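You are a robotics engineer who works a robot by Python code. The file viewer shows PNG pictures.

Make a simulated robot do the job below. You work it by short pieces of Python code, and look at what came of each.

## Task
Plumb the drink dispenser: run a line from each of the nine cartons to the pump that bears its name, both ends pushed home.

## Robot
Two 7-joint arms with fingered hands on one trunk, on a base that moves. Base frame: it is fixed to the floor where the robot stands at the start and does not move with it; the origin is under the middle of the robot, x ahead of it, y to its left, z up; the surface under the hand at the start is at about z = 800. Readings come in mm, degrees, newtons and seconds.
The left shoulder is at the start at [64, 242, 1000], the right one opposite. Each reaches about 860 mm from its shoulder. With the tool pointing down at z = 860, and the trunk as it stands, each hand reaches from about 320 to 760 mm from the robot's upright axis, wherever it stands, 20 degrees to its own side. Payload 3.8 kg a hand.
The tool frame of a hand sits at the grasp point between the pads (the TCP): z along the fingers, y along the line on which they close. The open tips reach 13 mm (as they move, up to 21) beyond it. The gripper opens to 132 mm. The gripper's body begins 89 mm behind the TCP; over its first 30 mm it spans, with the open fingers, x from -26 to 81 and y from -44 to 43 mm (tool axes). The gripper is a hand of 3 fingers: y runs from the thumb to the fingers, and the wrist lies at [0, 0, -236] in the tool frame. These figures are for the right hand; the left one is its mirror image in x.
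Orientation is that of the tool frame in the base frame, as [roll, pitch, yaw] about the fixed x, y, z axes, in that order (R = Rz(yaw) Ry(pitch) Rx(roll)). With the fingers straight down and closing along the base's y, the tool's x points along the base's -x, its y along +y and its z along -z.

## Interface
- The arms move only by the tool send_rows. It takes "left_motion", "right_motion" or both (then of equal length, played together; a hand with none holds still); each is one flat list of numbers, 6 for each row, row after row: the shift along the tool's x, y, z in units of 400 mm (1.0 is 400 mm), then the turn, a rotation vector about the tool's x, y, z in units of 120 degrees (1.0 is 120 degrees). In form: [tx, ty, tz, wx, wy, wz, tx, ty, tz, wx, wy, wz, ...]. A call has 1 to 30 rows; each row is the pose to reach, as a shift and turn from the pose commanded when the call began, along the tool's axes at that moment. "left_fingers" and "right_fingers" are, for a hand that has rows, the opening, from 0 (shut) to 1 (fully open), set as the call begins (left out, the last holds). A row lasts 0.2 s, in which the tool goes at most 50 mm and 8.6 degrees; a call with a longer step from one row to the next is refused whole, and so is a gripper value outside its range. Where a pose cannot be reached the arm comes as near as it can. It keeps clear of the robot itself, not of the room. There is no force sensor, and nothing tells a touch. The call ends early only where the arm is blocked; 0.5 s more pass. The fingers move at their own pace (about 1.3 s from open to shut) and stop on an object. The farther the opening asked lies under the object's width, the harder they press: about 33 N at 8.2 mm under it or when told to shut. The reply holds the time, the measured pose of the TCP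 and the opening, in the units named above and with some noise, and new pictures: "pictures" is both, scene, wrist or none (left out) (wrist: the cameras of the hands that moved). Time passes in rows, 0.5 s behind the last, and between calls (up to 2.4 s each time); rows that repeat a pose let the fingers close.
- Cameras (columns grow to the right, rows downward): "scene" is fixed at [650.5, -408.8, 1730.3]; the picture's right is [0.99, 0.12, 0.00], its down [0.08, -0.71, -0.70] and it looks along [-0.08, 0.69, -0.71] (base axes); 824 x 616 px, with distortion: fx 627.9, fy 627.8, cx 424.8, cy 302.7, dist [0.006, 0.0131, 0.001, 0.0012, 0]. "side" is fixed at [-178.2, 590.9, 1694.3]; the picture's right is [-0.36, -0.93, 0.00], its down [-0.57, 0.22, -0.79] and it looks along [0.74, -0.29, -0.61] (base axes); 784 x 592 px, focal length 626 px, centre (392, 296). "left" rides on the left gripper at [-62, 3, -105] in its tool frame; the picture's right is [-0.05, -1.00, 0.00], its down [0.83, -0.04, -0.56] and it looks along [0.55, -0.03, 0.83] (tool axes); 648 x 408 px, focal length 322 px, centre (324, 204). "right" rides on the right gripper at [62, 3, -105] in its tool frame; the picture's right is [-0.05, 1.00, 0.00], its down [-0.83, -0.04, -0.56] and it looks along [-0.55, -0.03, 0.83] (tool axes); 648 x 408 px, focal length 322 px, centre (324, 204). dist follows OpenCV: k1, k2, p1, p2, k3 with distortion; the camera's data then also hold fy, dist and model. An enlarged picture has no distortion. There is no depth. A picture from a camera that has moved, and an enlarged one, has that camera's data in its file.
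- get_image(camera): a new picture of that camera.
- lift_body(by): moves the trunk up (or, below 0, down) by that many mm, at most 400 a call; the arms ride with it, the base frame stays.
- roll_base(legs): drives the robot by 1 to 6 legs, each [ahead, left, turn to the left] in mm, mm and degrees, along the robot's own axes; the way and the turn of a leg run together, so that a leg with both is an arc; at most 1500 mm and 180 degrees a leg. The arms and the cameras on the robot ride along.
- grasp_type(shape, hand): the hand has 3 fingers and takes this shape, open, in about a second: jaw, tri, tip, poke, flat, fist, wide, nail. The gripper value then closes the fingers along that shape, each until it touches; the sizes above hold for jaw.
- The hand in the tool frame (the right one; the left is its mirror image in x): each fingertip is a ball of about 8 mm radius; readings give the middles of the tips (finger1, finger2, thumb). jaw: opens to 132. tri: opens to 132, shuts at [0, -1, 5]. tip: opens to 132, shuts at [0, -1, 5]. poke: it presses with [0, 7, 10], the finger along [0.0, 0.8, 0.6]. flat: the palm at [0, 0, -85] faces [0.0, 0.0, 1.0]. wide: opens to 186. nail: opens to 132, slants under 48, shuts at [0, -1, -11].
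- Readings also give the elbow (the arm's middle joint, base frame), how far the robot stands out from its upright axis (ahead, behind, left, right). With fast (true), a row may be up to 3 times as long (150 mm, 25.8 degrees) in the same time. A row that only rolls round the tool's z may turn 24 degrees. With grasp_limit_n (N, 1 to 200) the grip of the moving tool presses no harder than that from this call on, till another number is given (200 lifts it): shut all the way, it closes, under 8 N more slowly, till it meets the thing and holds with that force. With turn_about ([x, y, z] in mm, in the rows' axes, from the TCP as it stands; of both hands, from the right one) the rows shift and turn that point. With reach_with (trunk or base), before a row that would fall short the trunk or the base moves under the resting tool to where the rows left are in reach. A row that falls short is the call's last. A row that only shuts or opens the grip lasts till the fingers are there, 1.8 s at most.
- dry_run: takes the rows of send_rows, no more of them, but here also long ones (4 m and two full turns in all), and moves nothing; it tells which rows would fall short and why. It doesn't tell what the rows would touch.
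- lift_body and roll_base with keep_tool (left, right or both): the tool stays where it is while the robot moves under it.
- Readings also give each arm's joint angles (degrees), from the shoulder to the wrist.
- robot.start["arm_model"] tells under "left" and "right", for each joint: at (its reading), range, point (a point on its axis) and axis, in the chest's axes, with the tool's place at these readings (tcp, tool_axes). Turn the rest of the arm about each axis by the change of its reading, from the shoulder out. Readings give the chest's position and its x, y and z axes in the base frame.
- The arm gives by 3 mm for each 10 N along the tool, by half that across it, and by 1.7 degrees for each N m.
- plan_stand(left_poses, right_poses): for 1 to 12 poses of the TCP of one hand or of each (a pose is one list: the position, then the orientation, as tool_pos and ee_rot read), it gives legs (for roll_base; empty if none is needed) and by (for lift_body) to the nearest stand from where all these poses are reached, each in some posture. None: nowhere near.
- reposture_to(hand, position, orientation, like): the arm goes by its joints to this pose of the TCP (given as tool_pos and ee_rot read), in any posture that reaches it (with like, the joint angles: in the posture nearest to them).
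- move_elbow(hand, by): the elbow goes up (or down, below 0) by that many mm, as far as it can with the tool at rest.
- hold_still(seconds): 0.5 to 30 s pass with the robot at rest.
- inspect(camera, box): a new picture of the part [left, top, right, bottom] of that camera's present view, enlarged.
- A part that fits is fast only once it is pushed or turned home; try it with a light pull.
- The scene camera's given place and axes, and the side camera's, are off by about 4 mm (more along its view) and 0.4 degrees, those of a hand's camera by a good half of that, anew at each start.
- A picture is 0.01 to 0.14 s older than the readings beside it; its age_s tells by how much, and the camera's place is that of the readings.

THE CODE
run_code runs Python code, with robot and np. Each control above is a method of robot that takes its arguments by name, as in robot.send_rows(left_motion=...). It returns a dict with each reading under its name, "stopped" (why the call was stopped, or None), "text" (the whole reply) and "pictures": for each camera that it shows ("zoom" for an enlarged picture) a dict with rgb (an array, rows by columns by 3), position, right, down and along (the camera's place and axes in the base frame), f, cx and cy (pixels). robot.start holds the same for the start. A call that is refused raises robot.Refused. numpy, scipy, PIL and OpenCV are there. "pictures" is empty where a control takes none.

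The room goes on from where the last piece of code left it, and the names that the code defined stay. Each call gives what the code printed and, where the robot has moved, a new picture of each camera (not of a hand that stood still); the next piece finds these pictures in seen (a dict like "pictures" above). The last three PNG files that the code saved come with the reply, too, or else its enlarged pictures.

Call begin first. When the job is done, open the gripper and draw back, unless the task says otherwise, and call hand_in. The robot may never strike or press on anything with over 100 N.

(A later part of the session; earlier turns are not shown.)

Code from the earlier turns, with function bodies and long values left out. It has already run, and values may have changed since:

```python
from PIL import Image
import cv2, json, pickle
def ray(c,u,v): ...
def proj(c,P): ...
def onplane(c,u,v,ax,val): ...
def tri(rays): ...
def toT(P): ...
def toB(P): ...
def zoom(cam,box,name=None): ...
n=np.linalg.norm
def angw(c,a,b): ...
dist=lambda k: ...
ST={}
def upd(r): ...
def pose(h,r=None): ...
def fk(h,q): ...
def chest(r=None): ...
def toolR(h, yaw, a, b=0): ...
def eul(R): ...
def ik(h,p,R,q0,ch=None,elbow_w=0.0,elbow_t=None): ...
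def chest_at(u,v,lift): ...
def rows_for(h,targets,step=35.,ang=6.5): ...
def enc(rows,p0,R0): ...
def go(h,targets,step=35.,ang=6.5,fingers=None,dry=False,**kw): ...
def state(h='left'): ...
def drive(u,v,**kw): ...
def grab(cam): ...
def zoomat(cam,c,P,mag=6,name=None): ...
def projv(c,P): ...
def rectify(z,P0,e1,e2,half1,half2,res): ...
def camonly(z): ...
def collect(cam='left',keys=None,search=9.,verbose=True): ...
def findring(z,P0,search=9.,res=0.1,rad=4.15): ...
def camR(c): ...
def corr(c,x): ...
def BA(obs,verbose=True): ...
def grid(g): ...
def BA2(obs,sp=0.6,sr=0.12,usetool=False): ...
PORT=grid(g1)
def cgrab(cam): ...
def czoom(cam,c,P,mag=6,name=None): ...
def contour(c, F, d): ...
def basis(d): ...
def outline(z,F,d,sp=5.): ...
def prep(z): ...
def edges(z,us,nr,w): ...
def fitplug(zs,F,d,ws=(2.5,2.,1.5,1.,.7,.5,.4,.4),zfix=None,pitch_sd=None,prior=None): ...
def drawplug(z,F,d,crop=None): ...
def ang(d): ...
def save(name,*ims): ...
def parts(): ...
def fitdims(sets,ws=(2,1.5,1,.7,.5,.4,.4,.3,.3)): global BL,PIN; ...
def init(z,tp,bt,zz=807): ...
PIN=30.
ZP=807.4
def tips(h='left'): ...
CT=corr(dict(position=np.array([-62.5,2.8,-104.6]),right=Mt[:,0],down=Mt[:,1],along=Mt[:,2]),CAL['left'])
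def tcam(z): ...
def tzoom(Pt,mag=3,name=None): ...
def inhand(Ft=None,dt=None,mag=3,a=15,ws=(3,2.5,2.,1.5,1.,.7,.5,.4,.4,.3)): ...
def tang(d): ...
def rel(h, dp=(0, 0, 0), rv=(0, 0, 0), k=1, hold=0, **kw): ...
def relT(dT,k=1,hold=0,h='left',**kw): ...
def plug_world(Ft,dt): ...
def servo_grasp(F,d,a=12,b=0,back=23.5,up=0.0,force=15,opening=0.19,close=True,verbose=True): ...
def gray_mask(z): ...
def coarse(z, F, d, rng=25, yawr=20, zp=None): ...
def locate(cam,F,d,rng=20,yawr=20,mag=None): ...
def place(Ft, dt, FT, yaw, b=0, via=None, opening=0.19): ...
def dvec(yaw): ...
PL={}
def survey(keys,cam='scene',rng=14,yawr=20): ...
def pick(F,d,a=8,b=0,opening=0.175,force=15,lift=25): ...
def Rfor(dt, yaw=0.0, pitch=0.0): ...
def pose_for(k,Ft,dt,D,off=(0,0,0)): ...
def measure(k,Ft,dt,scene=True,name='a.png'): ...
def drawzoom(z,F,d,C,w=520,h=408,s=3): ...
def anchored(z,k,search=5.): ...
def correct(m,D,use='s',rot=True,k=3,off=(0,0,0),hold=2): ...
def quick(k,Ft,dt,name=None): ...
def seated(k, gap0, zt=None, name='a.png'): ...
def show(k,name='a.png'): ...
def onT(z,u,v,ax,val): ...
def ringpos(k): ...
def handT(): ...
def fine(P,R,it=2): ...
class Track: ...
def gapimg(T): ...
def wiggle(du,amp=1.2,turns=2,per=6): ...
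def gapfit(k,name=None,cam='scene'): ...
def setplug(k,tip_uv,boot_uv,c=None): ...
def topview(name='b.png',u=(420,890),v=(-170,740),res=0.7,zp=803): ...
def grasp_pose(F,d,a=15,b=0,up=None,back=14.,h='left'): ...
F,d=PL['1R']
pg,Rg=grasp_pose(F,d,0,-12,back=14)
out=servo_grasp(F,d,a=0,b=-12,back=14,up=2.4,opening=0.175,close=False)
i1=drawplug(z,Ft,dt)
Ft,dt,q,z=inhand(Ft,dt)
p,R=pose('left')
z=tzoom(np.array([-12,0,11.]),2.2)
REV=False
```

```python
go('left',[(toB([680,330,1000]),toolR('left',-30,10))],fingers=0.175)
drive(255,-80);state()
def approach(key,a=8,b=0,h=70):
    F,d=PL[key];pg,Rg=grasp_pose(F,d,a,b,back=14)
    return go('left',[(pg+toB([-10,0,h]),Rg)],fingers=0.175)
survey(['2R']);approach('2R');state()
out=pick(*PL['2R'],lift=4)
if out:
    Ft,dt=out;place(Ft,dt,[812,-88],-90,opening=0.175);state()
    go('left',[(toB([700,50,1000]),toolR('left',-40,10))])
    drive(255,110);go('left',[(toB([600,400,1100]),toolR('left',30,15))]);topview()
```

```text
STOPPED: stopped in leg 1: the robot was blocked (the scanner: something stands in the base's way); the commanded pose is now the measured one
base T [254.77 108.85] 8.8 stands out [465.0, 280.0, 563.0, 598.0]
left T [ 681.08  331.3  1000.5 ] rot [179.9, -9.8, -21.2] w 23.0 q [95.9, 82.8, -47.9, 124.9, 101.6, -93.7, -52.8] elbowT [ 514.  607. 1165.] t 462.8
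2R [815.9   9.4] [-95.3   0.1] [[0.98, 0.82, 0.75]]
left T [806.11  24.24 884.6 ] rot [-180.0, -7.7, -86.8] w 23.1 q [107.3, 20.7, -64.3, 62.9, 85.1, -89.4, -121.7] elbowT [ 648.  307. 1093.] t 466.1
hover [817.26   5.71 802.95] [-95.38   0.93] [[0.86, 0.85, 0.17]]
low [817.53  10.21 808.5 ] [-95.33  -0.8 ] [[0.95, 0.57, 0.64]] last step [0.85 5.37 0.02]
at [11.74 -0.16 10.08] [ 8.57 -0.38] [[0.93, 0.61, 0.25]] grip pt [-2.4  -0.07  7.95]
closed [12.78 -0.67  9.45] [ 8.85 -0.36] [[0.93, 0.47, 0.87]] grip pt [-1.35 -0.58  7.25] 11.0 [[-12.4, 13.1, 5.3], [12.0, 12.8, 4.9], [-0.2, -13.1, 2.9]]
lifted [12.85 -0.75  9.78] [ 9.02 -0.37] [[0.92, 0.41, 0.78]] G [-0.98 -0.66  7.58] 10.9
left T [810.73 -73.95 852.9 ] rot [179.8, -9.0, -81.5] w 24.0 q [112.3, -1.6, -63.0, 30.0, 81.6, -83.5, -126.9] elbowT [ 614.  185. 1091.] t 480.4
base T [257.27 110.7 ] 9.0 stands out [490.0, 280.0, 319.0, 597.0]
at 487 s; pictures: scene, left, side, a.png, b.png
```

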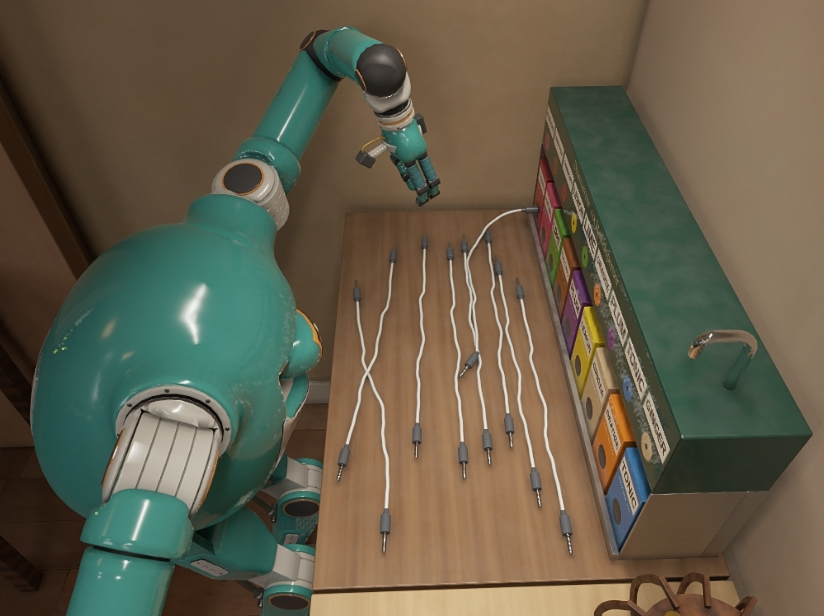

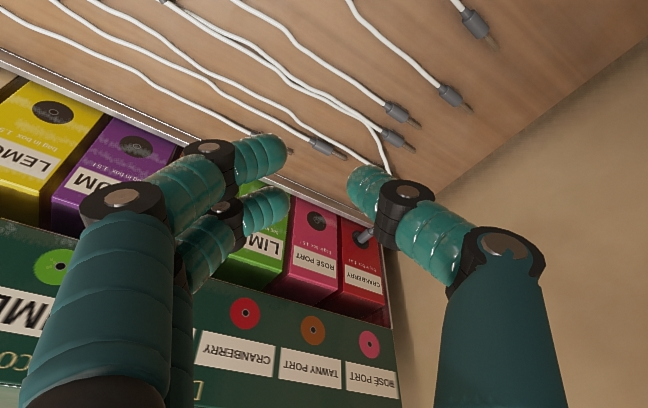

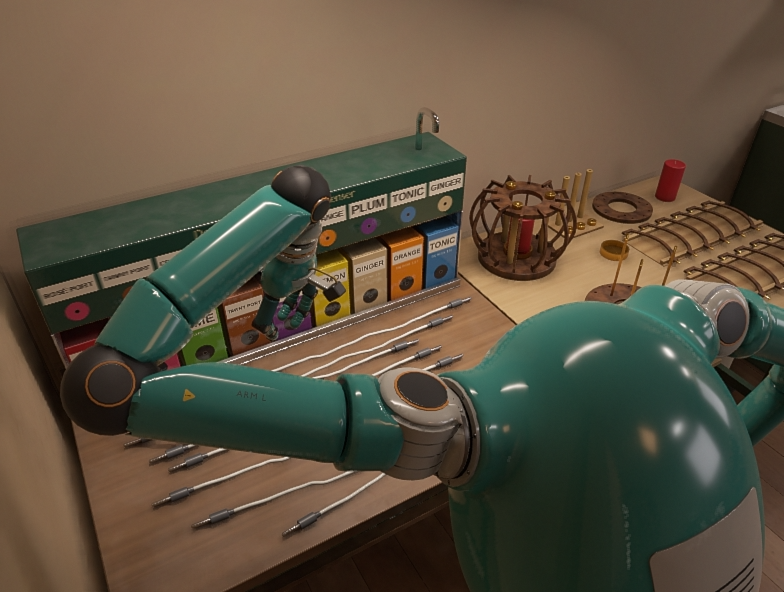

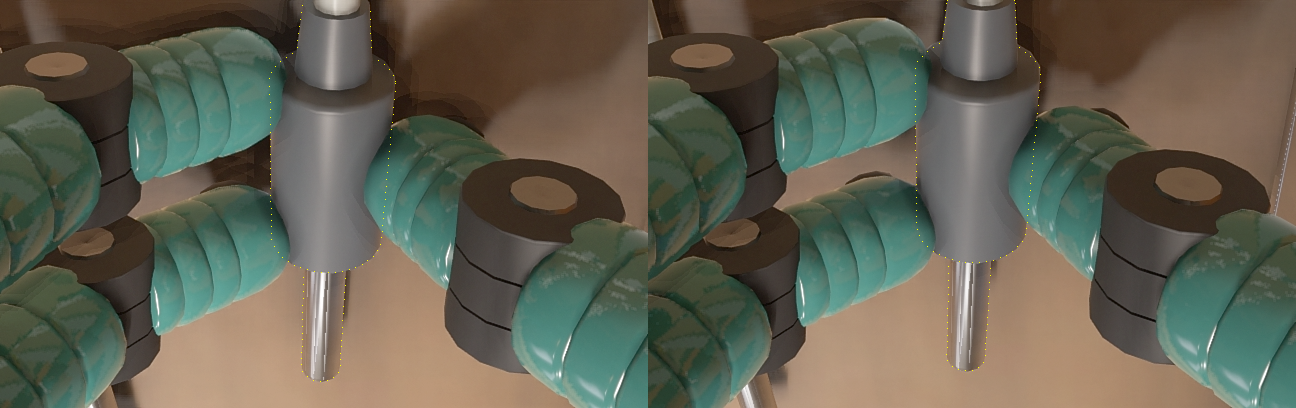

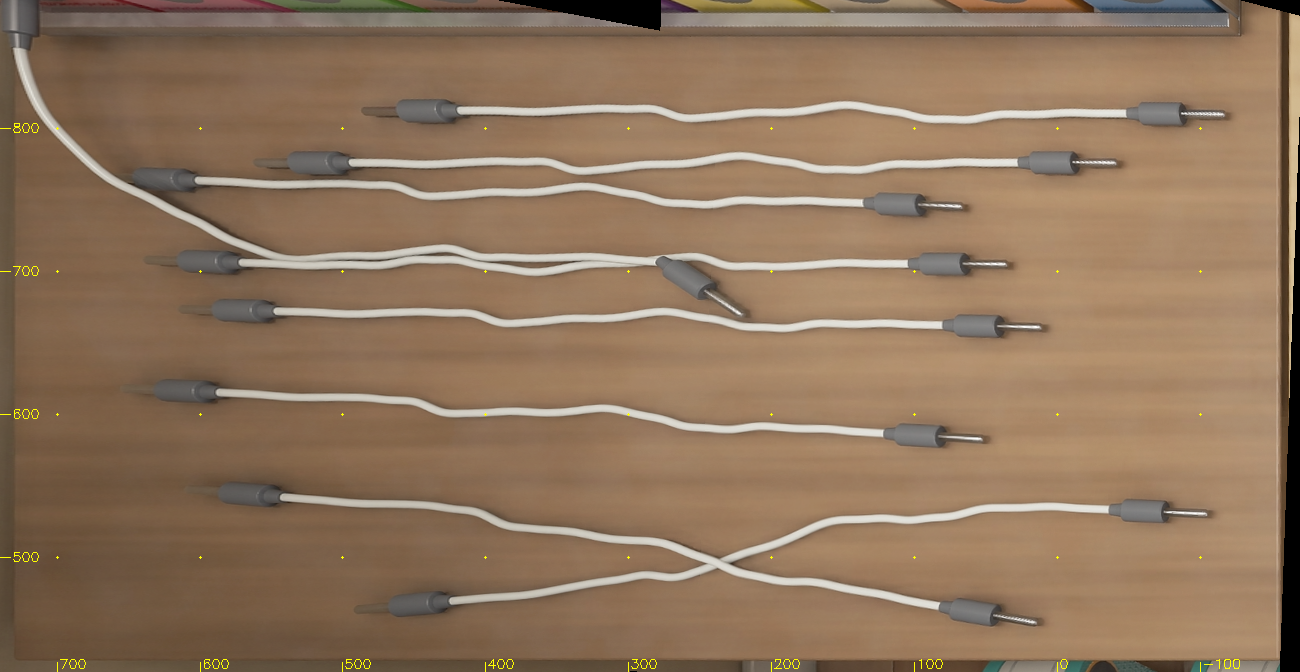

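```python
def blend(Ft,dt,w):
    p,R=handT();Fw,dw=p+R@Ft,R@dt;o=p+R@CT['position'];C=Fw-14*dw;r=(C-o)/n(C-o);raw=C[2]
    return Fw+r*w*(ZP-C[2])/r[2],dw,raw
def servo_grasp(F,d,a=8,b=0,back=14.3,up=0.9,force=15,opening=0.175,close=True,verbose=True):
    pg,Rg=grasp_pose(F,d,a,b,back=back)
    if go('left',[(pg+[0,0,15],Rg)],fingers=opening,step=20) is None: return None
    p,R=pose('left');Ft,dt,q,z=inhand(R.T@(F-p),R.T@d,mag=2.4,ws=(5,4,3,2.5,2,1.5,1,.7,.5,.4,.3))
    Fw,dw,raw=blend(Ft,dt,0.8)
    if verbose: print('hover',toT(Fw),round(raw,1),ang(dw),q)
    if q[0][1]<0.45 or abs(raw-ZP)>7 or n(Fw-F)>9: save('a.png',drawplug(z,Ft,dt));print('poor fit');return None
    pg,Rg=grasp_pose(Fw,dw,a,b,back=back);pg[2]+=(Fw-14*dw)[2]-ZP+up-0.2
    fine(pg+[0,0,3.5],Rg,it=1)
    p,R=handT();Ft,dt,q,z=inhand(R.T@(Fw-p),R.T@dw,mag=2.7)
    Fw,dw,raw=blend(Ft,dt,0.35);pg,Rg=grasp_pose(Fw,dw,a,b,back=back);pg[2]+=(Fw-14*dw)[2]-ZP+up-0.2
    if verbose: print('low',toT(Fw),round(raw,1),ang(dw),q,'last step',toT(pg-p))
    if n(pg-p)>8 or q[0][1]<0.45: save('a.png',drawplug(z,Ft,dt));print('odd');return None
    st=pg-p;rel('left',R.T@(st*[1,1,0]),k=1,hold=0);rel('left',R.T@(st*[0,0,1]),k=1,hold=1);Ft=Ft-R.T@st
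    Ft,dt,q,z=inhand(Ft,dt,mag=2.7)
    if verbose: print('at',Ft,tang(dt),q,'G',Ft-14*dt)
    if not close: return Ft,dt,z
    rel('left',hold=5,left_fingers=0.0,grasp_limit_n=force)
    Ft,dt,q,z=inhand(Ft,dt,mag=2.7)
    if verbose: print('closed',Ft,tang(dt),q,'G',Ft-14*dt,ST['left_width'])
    return Ft,dt,z
def stage1(k,Ft,dt,via=()):
    pp,Rp=pose_for(k,Ft,dt,22)
    if go('left',list(via)+[(pp,Rp)],step=20,ang=6) is None: return None
    state()
    if ST['left_width']<7: print('lost it');return None
    m=measure(k,Ft,dt)
    for it,D in enumerate((9,8,8)):
        if m['q'][0][0]<0.55 or m['ring'][1]<0.6: print('poor view');return None
        use='s' if abs(m['lam'])<2.2 and m['gap']<1.0 else 'w'
        if use=='s': m['b']=0.6*m['s']+0.4*m['w']
        else: m['b']=m['w']
        if it and n(m['b'][1:])<0.9 and n(m['ang'])<1.2: break
        if n(m['b'][1:])>7: print('far off');return None
        correct(m,D,use='b',k=3 if it==0 else 1);m=measure(k,m['Ft'],m['dt'])
    else:
        m['b']=m['w']
    Ft,dt=m['Ft'],m['dt']
    correct(m,1.5,use='b',rot=False,k=2,hold=1);relT([6.5,0,0],k=4,hold=1)
    F1,d1,q,z=inhand(Ft,dt,ws=(1.5,1.,.7,.5,.4,.3));p,R=handT();tip=toT(p+R@(Ft+PIN*dt)-PORT[k]);print('entered?',tip,'shift in hand',F1-Ft,tang(d1)-tang(dt))
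    if tip[0]<2.6 or abs(F1[0]-Ft[0])>1.5 or abs(tang(d1)[1]-tang(dt)[1])>2.5:
        show(k);relT([-8,0,0],k=2);print('did not enter');return None
    relT([19.5-5,0,0],k=7,hold=2);p,R=handT();tip=toT(p+R@(Ft+PIN*dt)-PORT[k]);print('stage 1 depth',tip)
    return PIN-tip[0]
def push_rows(du,amp=1.2,speed=0.9,tail=8):
    p,R=pose('left');N=int(np.ceil(du/speed));rows=[]
    for i in range(1,N+tail+1):
        a=2*np.pi*i/6;s=amp*min(1,i/2,(N+tail-i)/1.5);rows+=list(R.T@toB([du*min(1,i/N),s*np.cos(a),s*np.sin(a)])/400)+[0,0,0]
    return upd(robot.send_rows(left_motion=[float(x) for x in rows]))
def stage2(k,gap,play=None):
    play=(1.8 if k[0]=='c' else 0.) if play is None else play
    rel('left',hold=3,left_fingers=0.17)
    R2=toolR('left',0,13);mid=R2@np.array([0,0,4.3])
    fine(PORT[k]+toB([-gap-24.0,0.6,0.2])-mid,R2,it=3)
    rel('left',hold=6,left_fingers=0.0,grasp_limit_n=25);u0=toT(handT()[0]-PORT[k]);print('regrip',u0,ST['left_width'],ST['left_fingertips'])
    if ST['left_width']<7: print('bad regrip');return False
    cum=0;last=0;tot=gap+play+1.0
    for stp in(tot*0.55+1.5,tot*0.45+1.5,2.0,1.2,1.2,1.2):
        r=push_rows(stp,tail=6);cum+=stp;adv=toT(handT()[0]-PORT[k])[0]-u0[0];print('  asked %.1f moved %.1f'%(cum,adv))
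        if r['stopped']: break
        if cum-adv>5.6 and adv>tot-2.5: break
        if cum-adv>7: break
    relT([-(cum-adv)+0.5,0,0],k=2,hold=1) if not r['stopped'] else None
    rel('left',hold=3,left_fingers=0.2)
    relT([-12,0,35],k=3);relT([-50,0,60],k=3)
    return True
S1=cgrab('scene');PL['2L']=(toB([812,450,ZP]),dvec(90));survey(['2L','3L'])
approach('2L');out=pick(*PL['2L'],lift=35)
if out:
    Ft,dt=out;gap=stage1('c3',Ft,dt,via=[(toB([805,405,868]),toolR('left',45,9))]);print(gap)
```

```text
2L [811.4 451.4] [90.3 -0.4] [[0.98, 0.91, 1.0]]
3L [775.4 526.7] [89.8 -0.5] [[0.95, 0.97, 1.0]]
hover [811.42 449.59 807.51] 808.2 [90.35 -0.23] [[0.68, 0.88, 1.0]]
low [811.41 449.03 808.02] 808.6 [90.49 -0.6 ] [[0.84, 0.93, 1.0]] last step [-0.55 -0.69 -3.32]
at [14.91  0.17  9.91] [8.61 0.15] [[0.93, 0.9, 1.0]] G [1.07 0.14 7.81]
closed [15.24 -1.5  10.21] [ 8.63 -2.5 ] [[0.99, 0.48, 1.0]] G [ 1.41 -0.89  8.11] 10.2
lifted [15.21 -1.92 10.59] [ 8.54 -2.64] [[0.95, 0.5, 0.86]] G [ 1.38 -1.27  8.51] 9.3
left T [810.07 382.65 861.2 ] rot [179.7, -8.5, 5.9] w 9.3 q [90.7, 72.1, -67.6, 98.6, 84.3, -78.9, -44.9] elbowT [ 550.  584. 1120.] t 504.4
c3 wrist [-21.66   0.38   0.23] ang [1.03 0.64] ring (0.47, 1.0) q [0.77, 0.45, 0.91] e [-0.34 -0.5  -0.47] | scene [-20.83   0.37  -0.45] lam 1.07 gap 0.59 ring (1, 1) sq 0.69
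c3 wrist [-8.45  0.52  0.66] ang [0.94 1.63] ring (0.46, 1.0) q [0.9, 0.5, 0.96] e [-0.33 -0.46 -0.41] | scene [-8.82  0.53  0.97] lam -0.49 gap 0.64 ring (1, 1) sq 0.73
c3 wrist [-7.79  0.45 -0.04] ang [0.64 0.61] ring (0.43, 1.0) q [0.92, 0.5, 0.92] e [-0.16  0.48 -0.22] | scene [-7.67  0.45 -0.14] lam 0.16 gap 1.04 ring (1, 1) sq 0.67
entered? [6.07 0.88 0.98] shift in hand [-0.67  0.41 -0.67] [-3.02  0.14]
stage 1 depth [18.1  -0.    1.06]
11.902119824730878
at 513 s; pictures: scene, left, side, a.png
```

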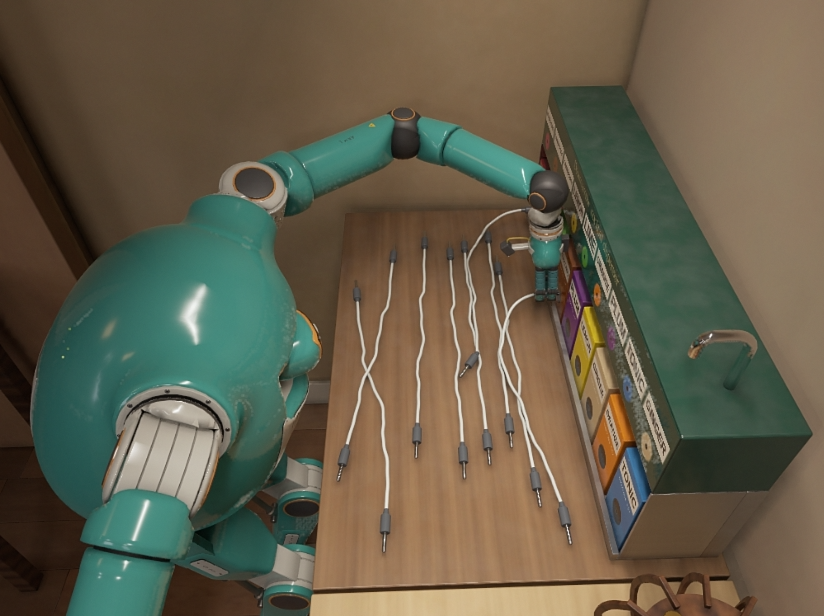

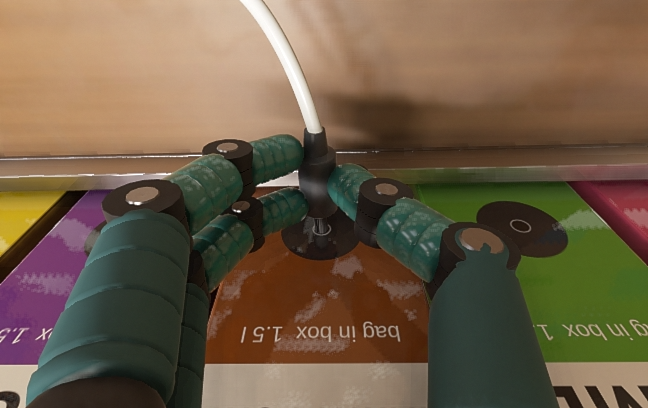

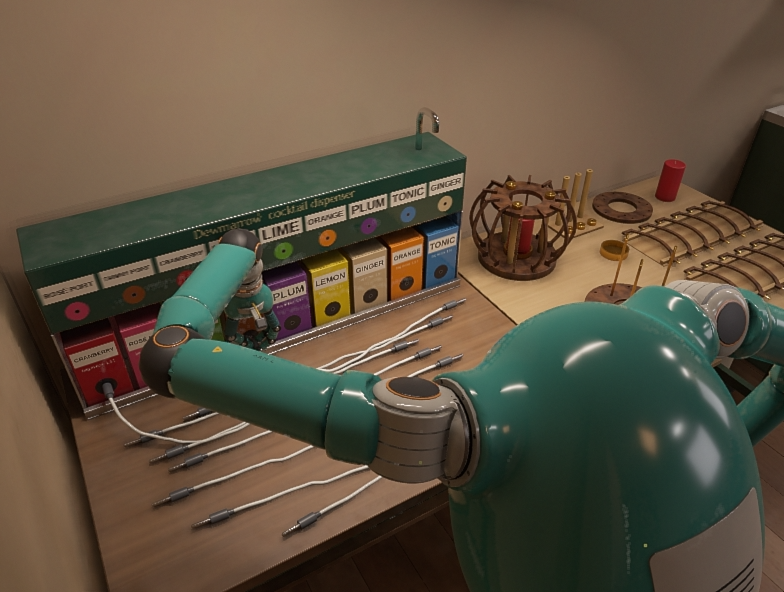

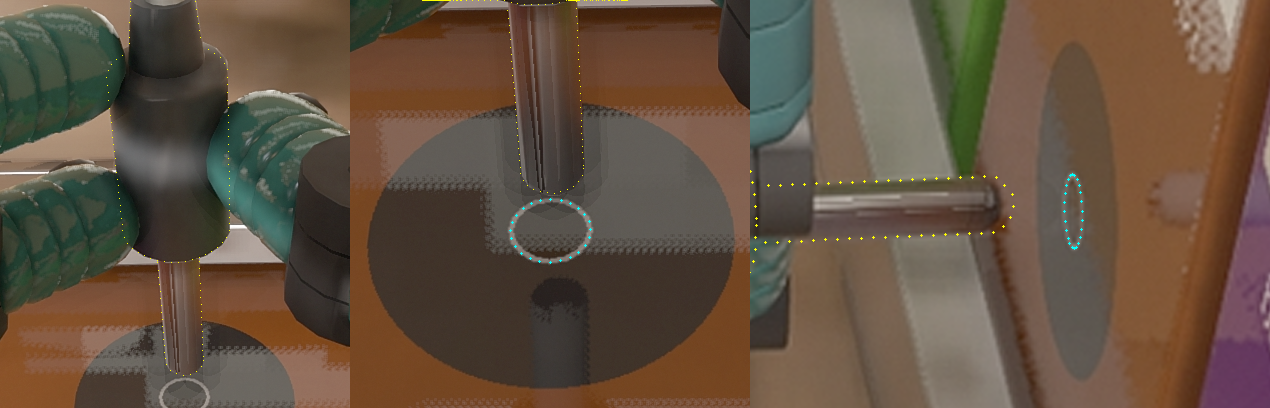

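```python
ok=stage2('c3',gap);state();gapfit('c3','a.png');
```

```text
regrip [-37.01   0.94   5.78] 9.9 [[-11.6, 10.3, 5.0], [11.2, 15.1, 5.0], [1.0, -12.2, 2.9]]
  asked 9.6 moved 7.7
  asked 17.7 moved 15.7
  asked 19.7 moved 15.5
  asked 20.9 moved 17.0
  asked 22.1 moved 17.2
  asked 23.3 moved 16.6
left T [795.04 383.6  953.3 ] rot [-179.9, -13.1, 8.5] w 27.5 q [97.7, 78.4, -63.6, 106.0, 87.9, -85.2, -39.1] elbowT [ 532.  595. 1162.] t 538.6
c3 front vs mapped face 1.64 side -0.16 tilt -0.1 q 1.00
at 539 s; pictures: scene, left, side, a.png
```

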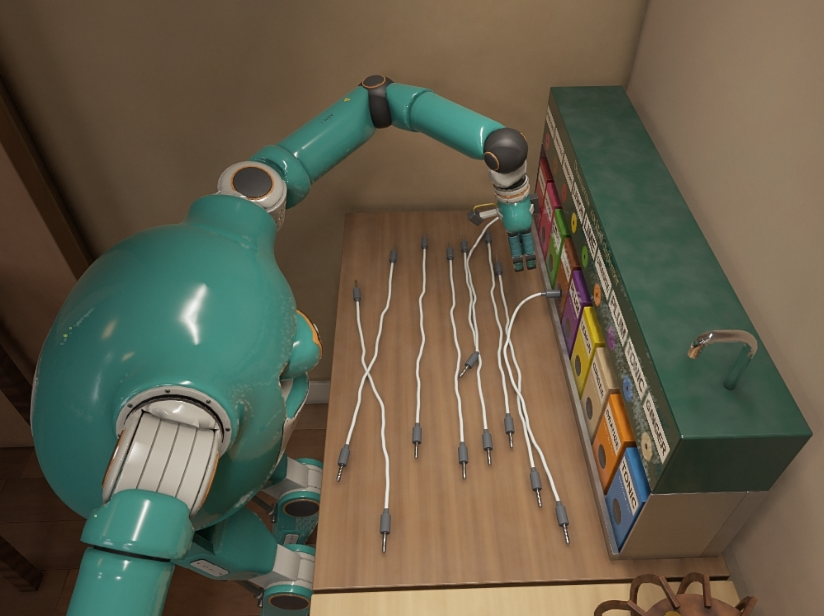

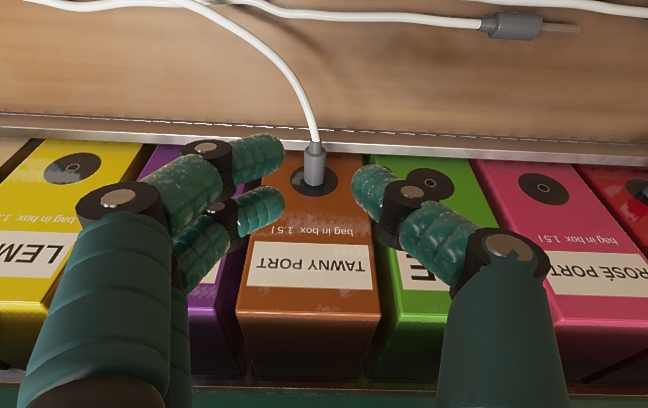

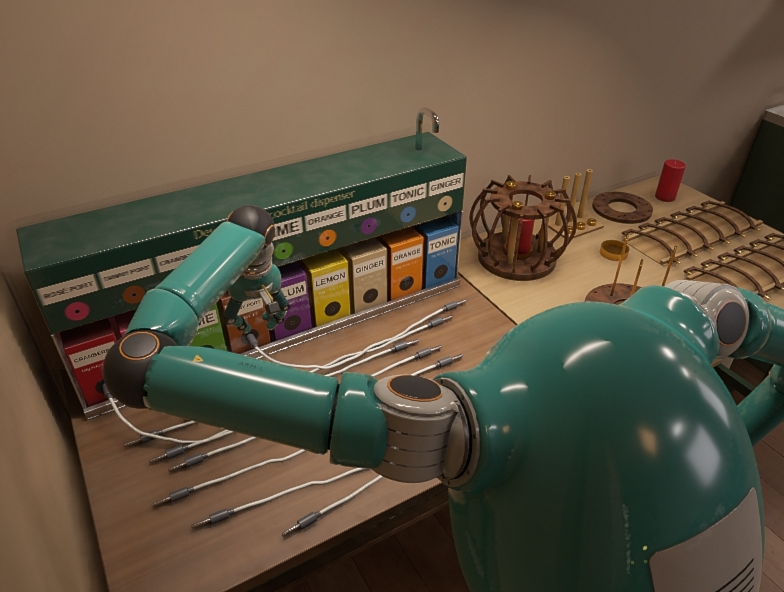

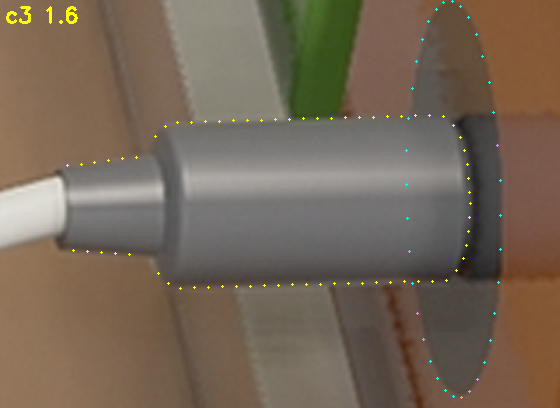

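```python
def pick(F,d,a=8,b=0,opening=0.175,force=15,lift=25,up=0.9,gz=10.0):
    out=servo_grasp(F,d,a=a,b=b,back=13.7,up=up,force=force,opening=opening)
    if out is None: return None
    Ft,dt,z1=out;i1=drawplug(z1,Ft,dt)
    relT([0,0,8],k=2,hold=3)
    Ft,dt,q,z2=inhand(Ft,dt,mag=2.7);G=Ft-14*dt;print('lifted',Ft,tang(dt),q,'G',G,ST['left_width'])
    save('c.png',i1,drawplug(z2,Ft,dt))
    if G[2]>gz or abs(G[0]+0.5)>2.4 or q[0][0]<0.55 or ST['left_width']<8.3 or ST['left_width']>15: print('grip not good');return None
    if lift: relT([0,0,lift],k=3)
    return Ft,dt
def stage2(k,gap,play=None):
    play=(1.8 if k[0]=='c' else 0.) if play is None else play
    rel('left',hold=3,left_fingers=0.17)
    R2=toolR('left',0,13);mid=R2@np.array([0,0,4.3])
    fine(PORT[k]+toB([-gap-24.3,0.6,0.0])-mid,R2,it=3)
    rel('left',hold=6,left_fingers=0.0,grasp_limit_n=25);u0=toT(handT()[0]-PORT[k]);print('regrip',u0,ST['left_width'],ST['left_fingertips'])
    if ST['left_width']<6: print('bad regrip');return False
    cum=0;tot=gap+play+1.0;log=[]
    for stp in(tot*0.55+1.5,tot*0.45+1.5,2.0,1.2,1.2,1.2):
        r=push_rows(stp,tail=6);cum+=stp;adv=toT(handT()[0]-PORT[k])[0]-u0[0];log.append((round(cum,1),round(adv,1)))
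        if r['stopped']: break
        if cum-adv>4.8 and adv>tot-1.5: break
        if cum-adv>6.5: break
    print('asked/moved',[(float(a),float(b)) for a,b in log])
    relT([-(cum-adv)+0.5,0,0],k=2,hold=1) if not r['stopped'] else None
    rel('left',hold=3,left_fingers=0.2)
    relT([-12,0,35],k=3);relT([-50,0,60],k=3)
    return True
DONE={}
def plug_in(k,out,via):
    if not out: return
    gap=stage1(k,*out,via=via)
    if gap is None: return
    if stage2(k,gap):
        DONE[k]=gapfit(k,'b.png')[0];return True
go('left',[(toB([770,480,930]),toolR('left',60,10))])
approach('3L');out=pick(*PL['3L'],lift=35)
plug_in('c2',out,[(toB([790,490,868]),toolR('left',45,9))])
```

```text
hover [775.49 525.72 807.75] 810.1 [89.99 -0.76] [[0.97, 0.95, 0.36]]
low [775.97 524.83 808.63] 809.6 [89.97 -0.73] [[1.0, 0.95, 0.79]] last step [ 0.56 -0.06 -2.85]
at [12.85 -0.69  9.61] [ 8.59 -0.14] [[1.0, 0.91, 0.83]] G [-0.99 -0.65  7.52]
closed [12.66 -0.6   9.35] [ 9.17 -0.42] [[1.0, 0.43, 0.95]] G [-1.16 -0.5   7.12] 8.6
lifted [12.72 -0.78  9.91] [ 9.59 -0.59] [[1.0, 0.52, 1.0]] G [-1.09 -0.64  7.58] 8.3
left T [812.8  476.59 861.2 ] rot [179.9, -9.7, 7.9] w 8.2 q [88.4, 81.9, -69.6, 94.7, 88.3, -73.2, -56.1] elbowT [ 511.  615. 1137.] t 556.9
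c2 wrist [-18.46   2.42  -3.31] ang [0.86 1.5 ] ring (0.49, 1.0) q [0.82, 0.46, 0.86] e [-0.46  0.64 -0.68] | scene [-18.54   2.42  -3.25] lam -0.10 gap 0.53 ring (1, 1) sq 0.38
c2 wrist [-10.41  -0.18   0.16] ang [0.21 0.3 ] ring (0.49, 1.0) q [0.83, 0.47, 0.82] e [-0.38  0.26 -0.49] | scene [-11.11  -0.17   0.75] lam -0.92 gap 0.67 ring (1, 1) sq 0.53
entered? [ 5.52 -0.83  0.64] shift in hand [-0.82 -0.23 -0.03] [ 3.31 -0.25]
stage 1 depth [19.46 -0.82  0.47]
regrip [-35.58  -0.23   3.74] 8.8 [[-11.8, 9.7, 5.2], [12.3, 14.5, 5.0], [0.0, -12.5, 4.2]]
asked/moved [(8.8, 4.8), (16.3, 12.9), (18.3, 13.9), (19.5, 14.9), (20.7, 15.3)]
c2 front vs mapped face 1.67 side 0.40 tilt -0.5 q 0.95
at 586 s; pictures: scene, left, side, c.png, a.png, b.png
```

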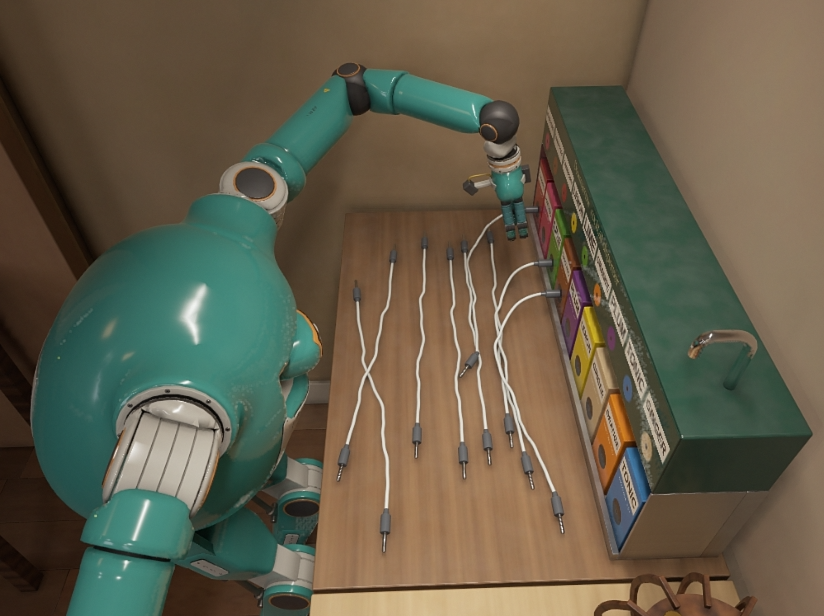

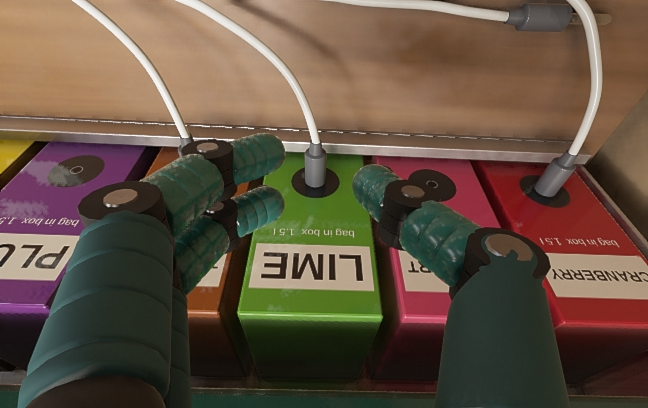

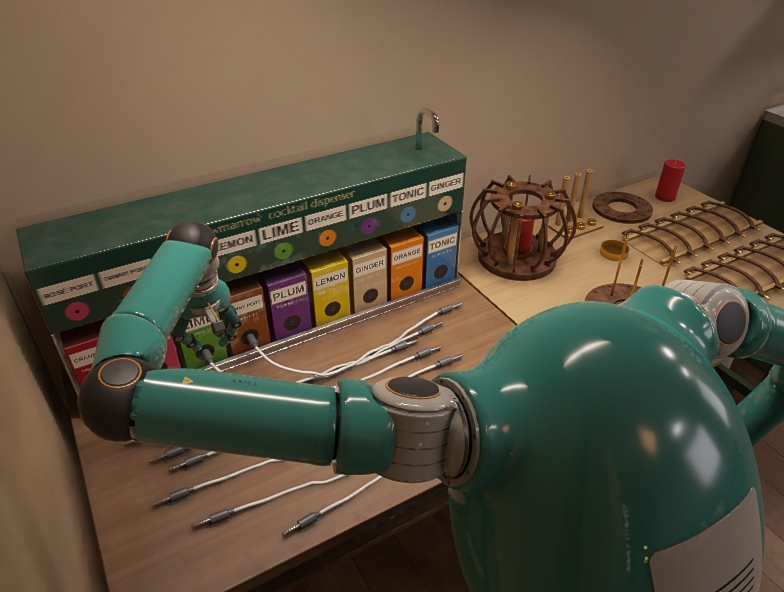

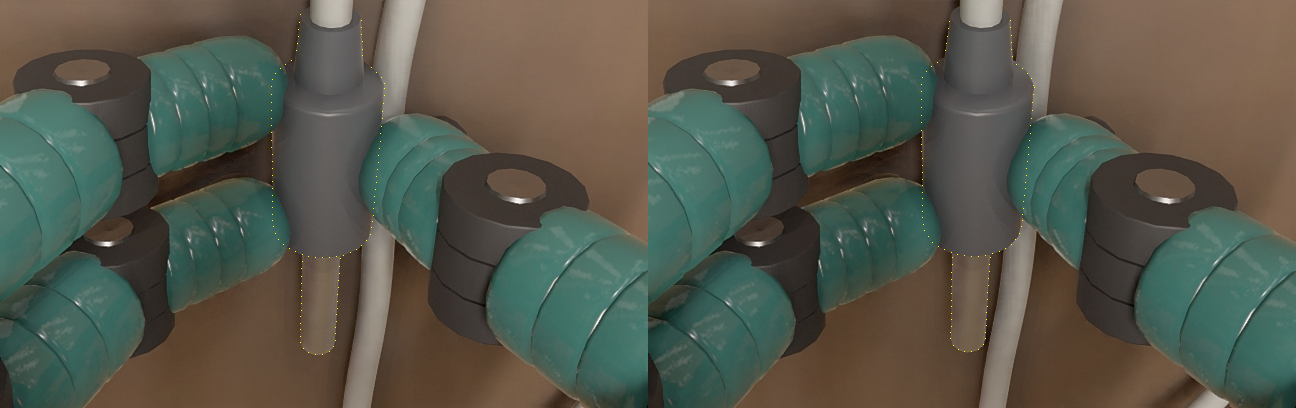

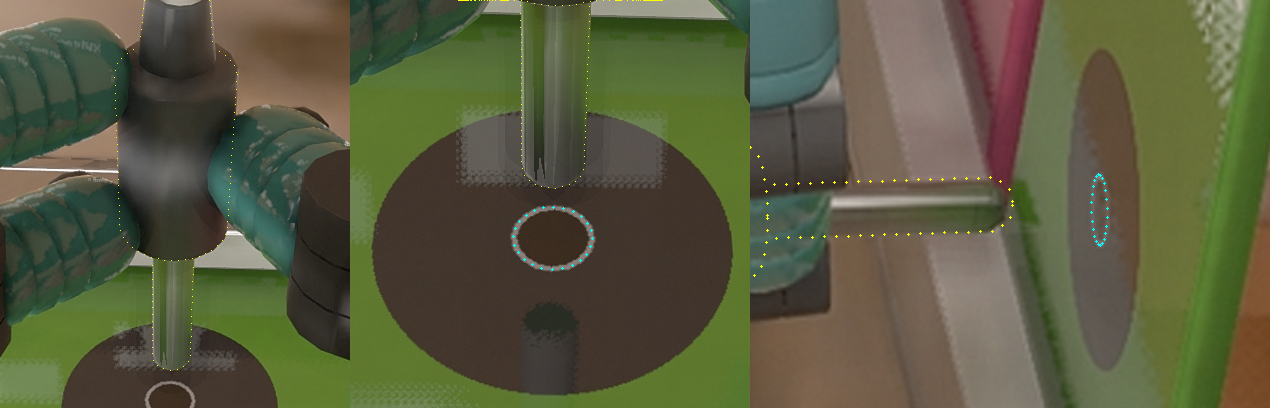

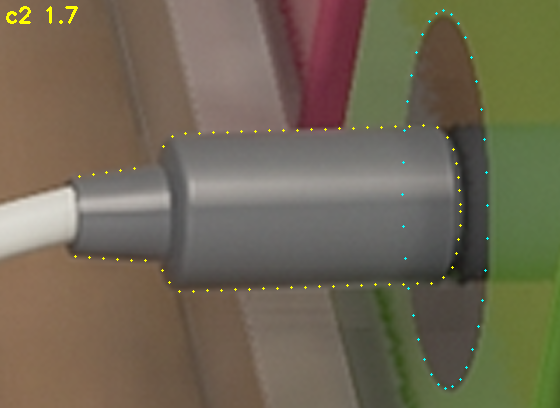

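```python
import os
_save=save
def save(name,*ims):
    # working pictures stay in memory unless asked for
    global LASTIM
    H=max(i.shape[0] for i in ims);im=np.hstack([np.pad(i,((0,H-i.shape[0]),(0,0),(0,0))) for i in ims]);LASTIM[name]=im
LASTIM={}
def out_(*names,w=1300):
    ims=[LASTIM[k] if isinstance(k,str) else k for k in names];ims=[cv2.resize(i,None,fx=min(1,w/i.shape[1]),fy=min(1,w/i.shape[1]),interpolation=cv2.INTER_AREA) for i in ims]
    W=max(i.shape[1] for i in ims);Image.fromarray(np.vstack([np.pad(i,((0,0),(0,W-i.shape[1]),(0,0))) for i in ims])).save('out.png')
def survey(keys,cam='scene',rng=14,yawr=20):
    ims=[];ok=True
    for k in keys:
        F,d,q,z=locate(cam,*PL[k],rng=rng,yawr=yawr);print(k,toT(F)[:2].round(1),ang(d).round(1),q)
        if q[0][1]>0.33 and q[0][0]>0.5: PL[k]=(F,d)
        else: ok=False
        im=drawplug(z,F,d,(220,240,1)).copy();cv2.putText(im,k,(3,16),0,0.6,(255,255,0),2);ims.append(im)
    save('s.png',*ims);return ok
def park(): return go('left',[(toB([680,450,1080]),toolR('left',15,13)),(toB([560,420,1130]),toolR('left',30,15))])
park();topview();out_('b.png')
```

```text
at 591 s; pictures: scene, left, side, out.png
```

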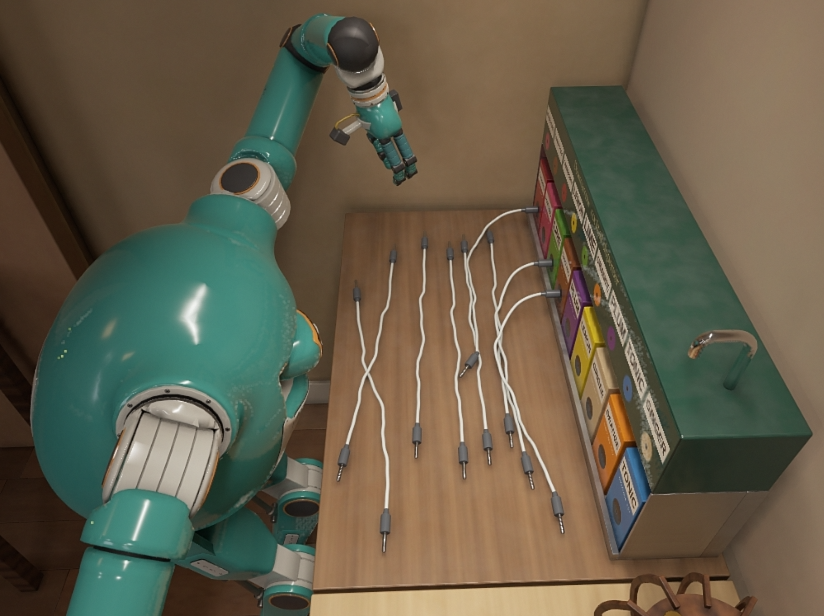

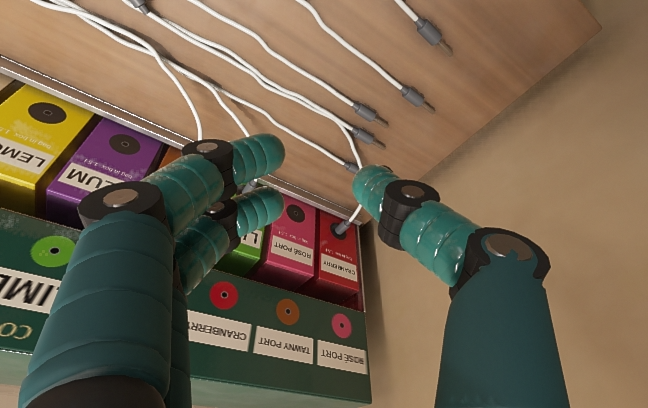

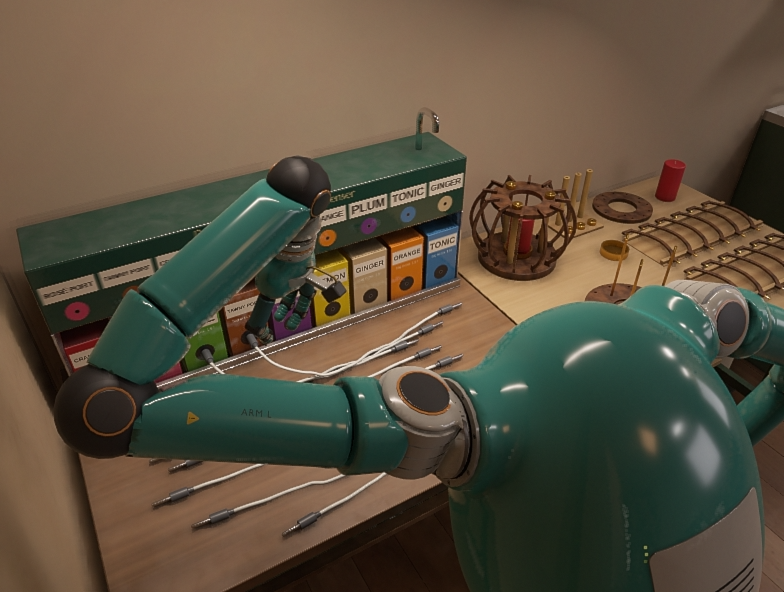

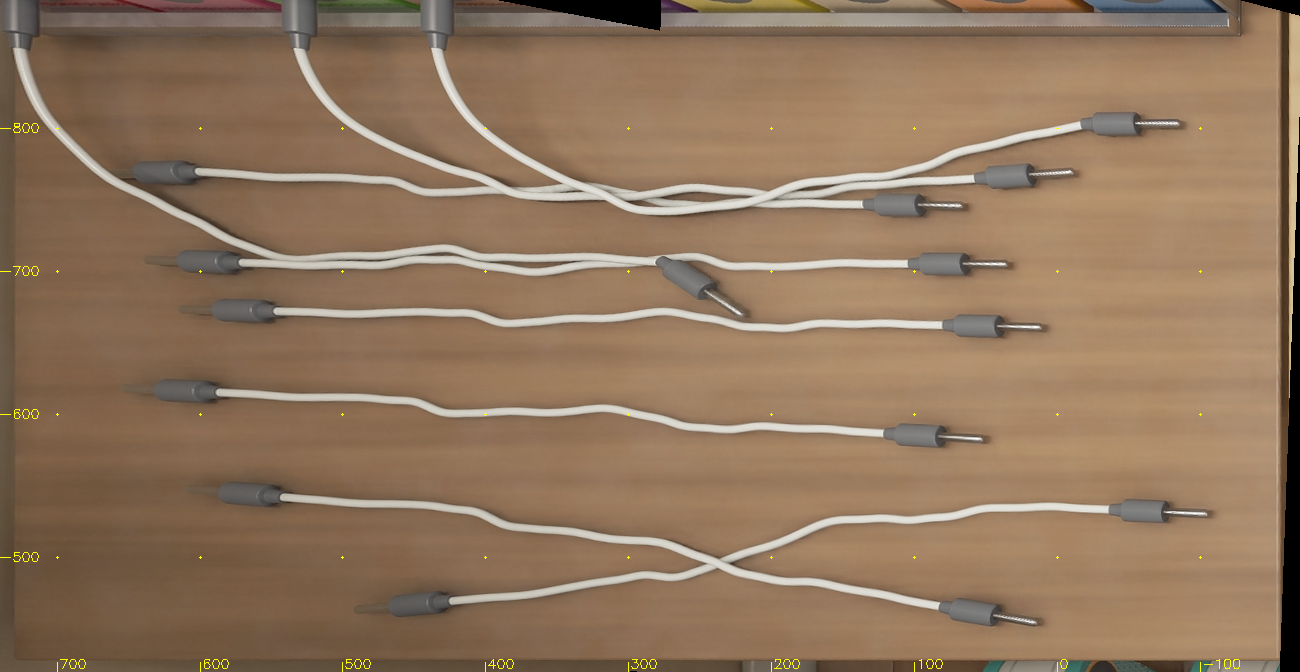

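```python
survey(['4R']);go('left',[(toB([700,250,1000]),toolR('left',-40,10))])
approach('4R');out=pick(*PL['4R'],lift=3)
if out:
    place(*out,[738,-7],-92,opening=0.17)
    go('left',[(toB([700,200,1000]),toolR('left',-40,10))]);park();PL['4L']=(toB([765,534,ZP]),dvec(90));survey(['4L']);topview()
out_('c.png','b.png')
```

```text
4R [745.9  93.2] [-90.8  -0.1] [[0.96, 0.84, 1.0]]
hover [747.42  93.45 807.  ] 805.3 [-90.92   0.05] [[0.87, 0.74, 0.54]]
low [748.91  94.22 807.92] 808.4 [-90.72  -0.52] [[0.87, 0.5, 0.79]] last step [ 0.28  1.25 -3.54]
at [14.33 -0.1  14.18] [ 8.35 -0.08] [[0.91, 0.75, 0.59]] G [ 0.48 -0.08 12.14]
closed [17.66 -1.99 15.35] [-11.46  -3.57] [[0.23, 0.12, 0.19]] G [ 3.96 -1.12 18.13] 9.4
lifted [20.91 -2.53 19.42] [-23.44  -2.21] [[0.2, 0.14, 0.28]] G [ 8.07 -1.99 24.98] 3.8
grip not good
at 607 s; pictures: scene, left, side, out.png
```

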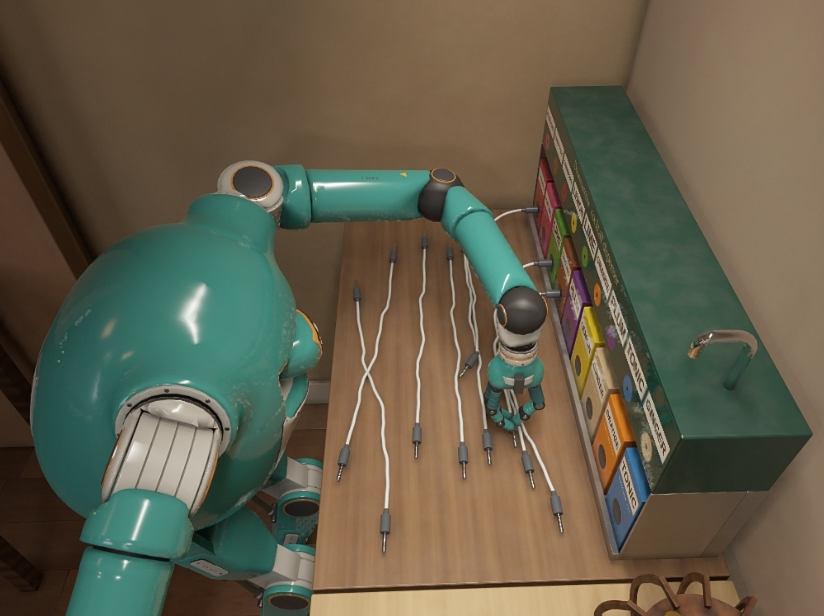

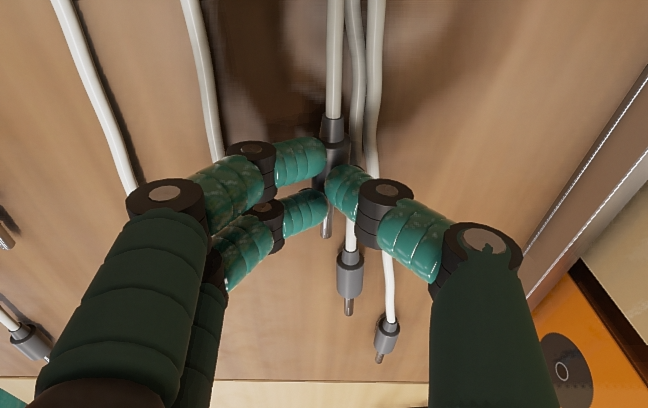

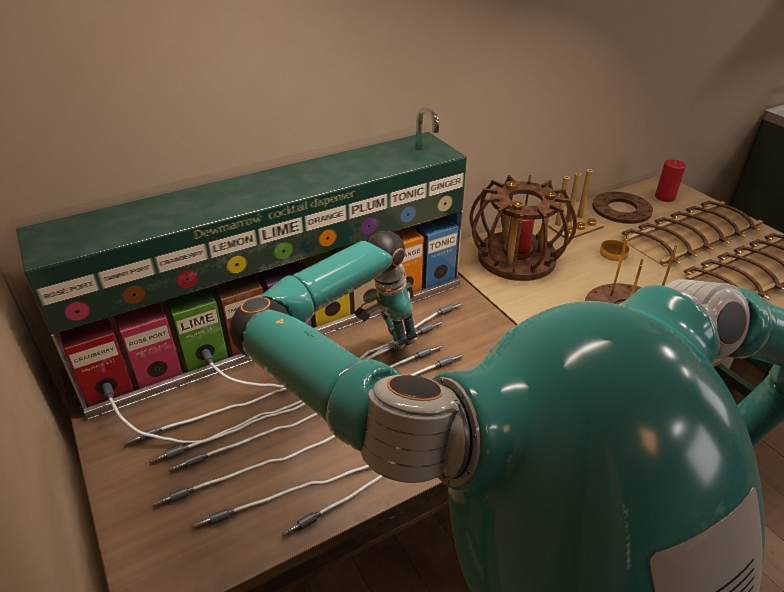

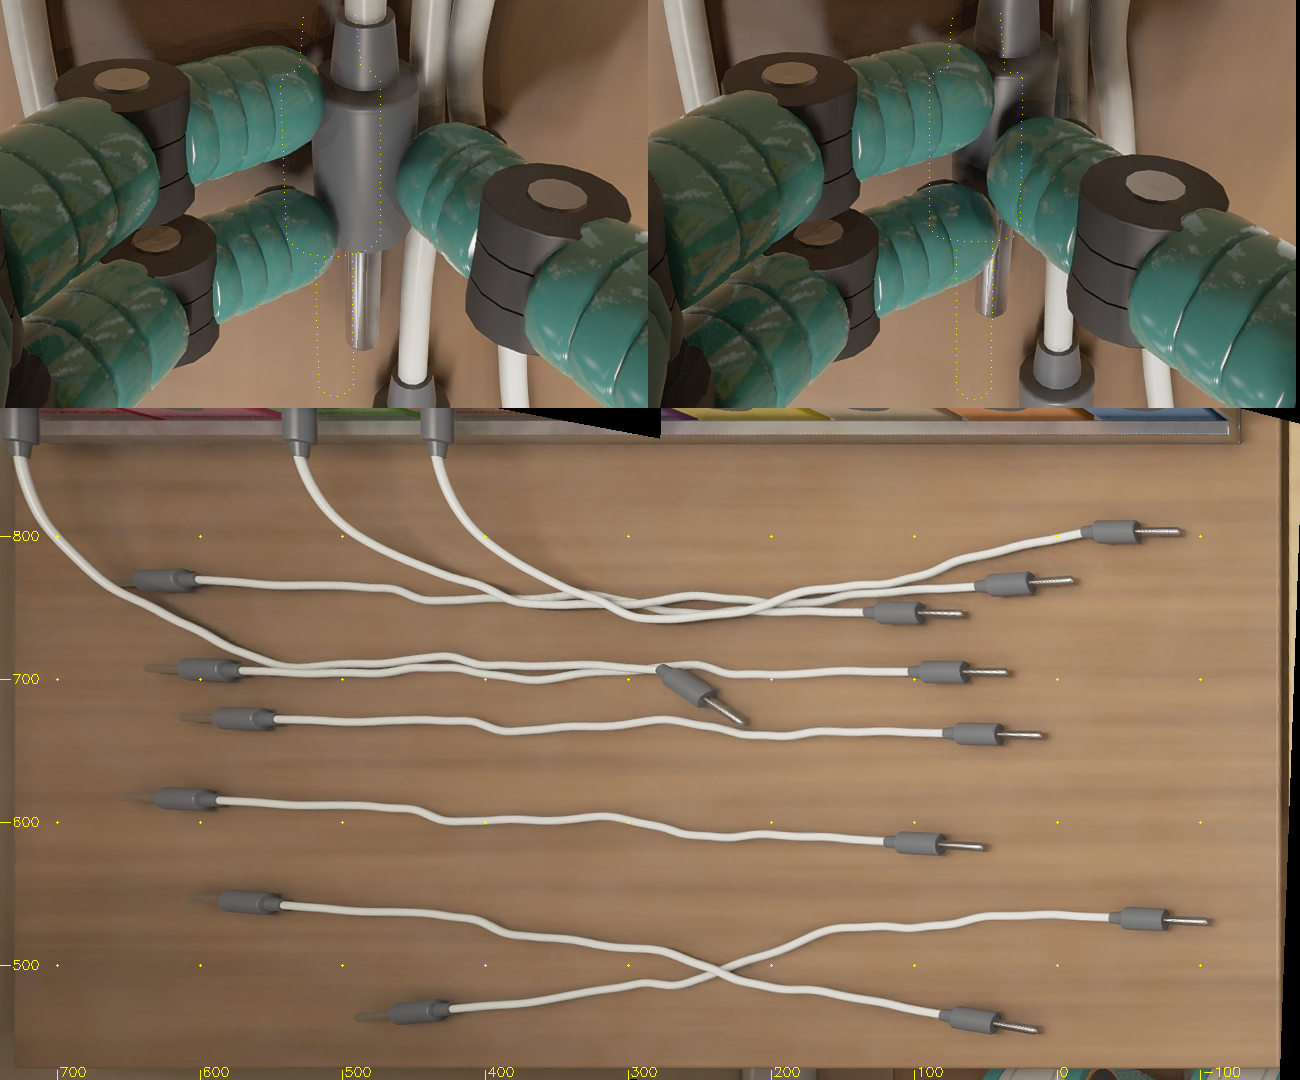

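```python
relT([0,0,12],k=2,left_fingers=0.2);rel('left',hold=3)
F,d,q,z=locate('left',*PL['4R'],rng=12);print(toT(F),ang(d),q)
def nest_drag(F,d,moves,press=1.6):
    R=toolR('left',ang(d)[0],0);mid=R@np.array([0,0,4.3]);C=F-14*np.array([d[0],d[1],0]);C[2]=ZP+12.3
    go('left',[(C-mid+[0,0,8],R)],fingers=0.035,step=15,grasp_limit_n=15);rel('left',hold=4)
    fine(C-mid+[0,0,3],R);relT([0,0,-3-press],k=2,hold=1);print('nest',toT(handT()[0]+mid-C),ST['left_width'])
    for mv in moves:
        relT(mv,k=int(np.ceil(n(mv)/8)),hold=1);p,Rr=handT();C2=p+mid;C2[2]=ZP
        z=tzoom(np.array([8,0,17.]),2.4);save('n.png',z['rgb']);print(toT(p),ST['left_width'])
if q[0][1]>0.4: nest_drag(F,d,[[-3,-25,0]])
out_('n.png')
```

```text
[752.74  93.27 807.48] [-88.55  -0.1 ] [[0.93, 0.84, 0.25]]
nest [-1.43  1.25 -0.12] 4.4
[747.14  84.3  822.71] 5.7
at 616 s; pictures: scene, left, side, out.png
```

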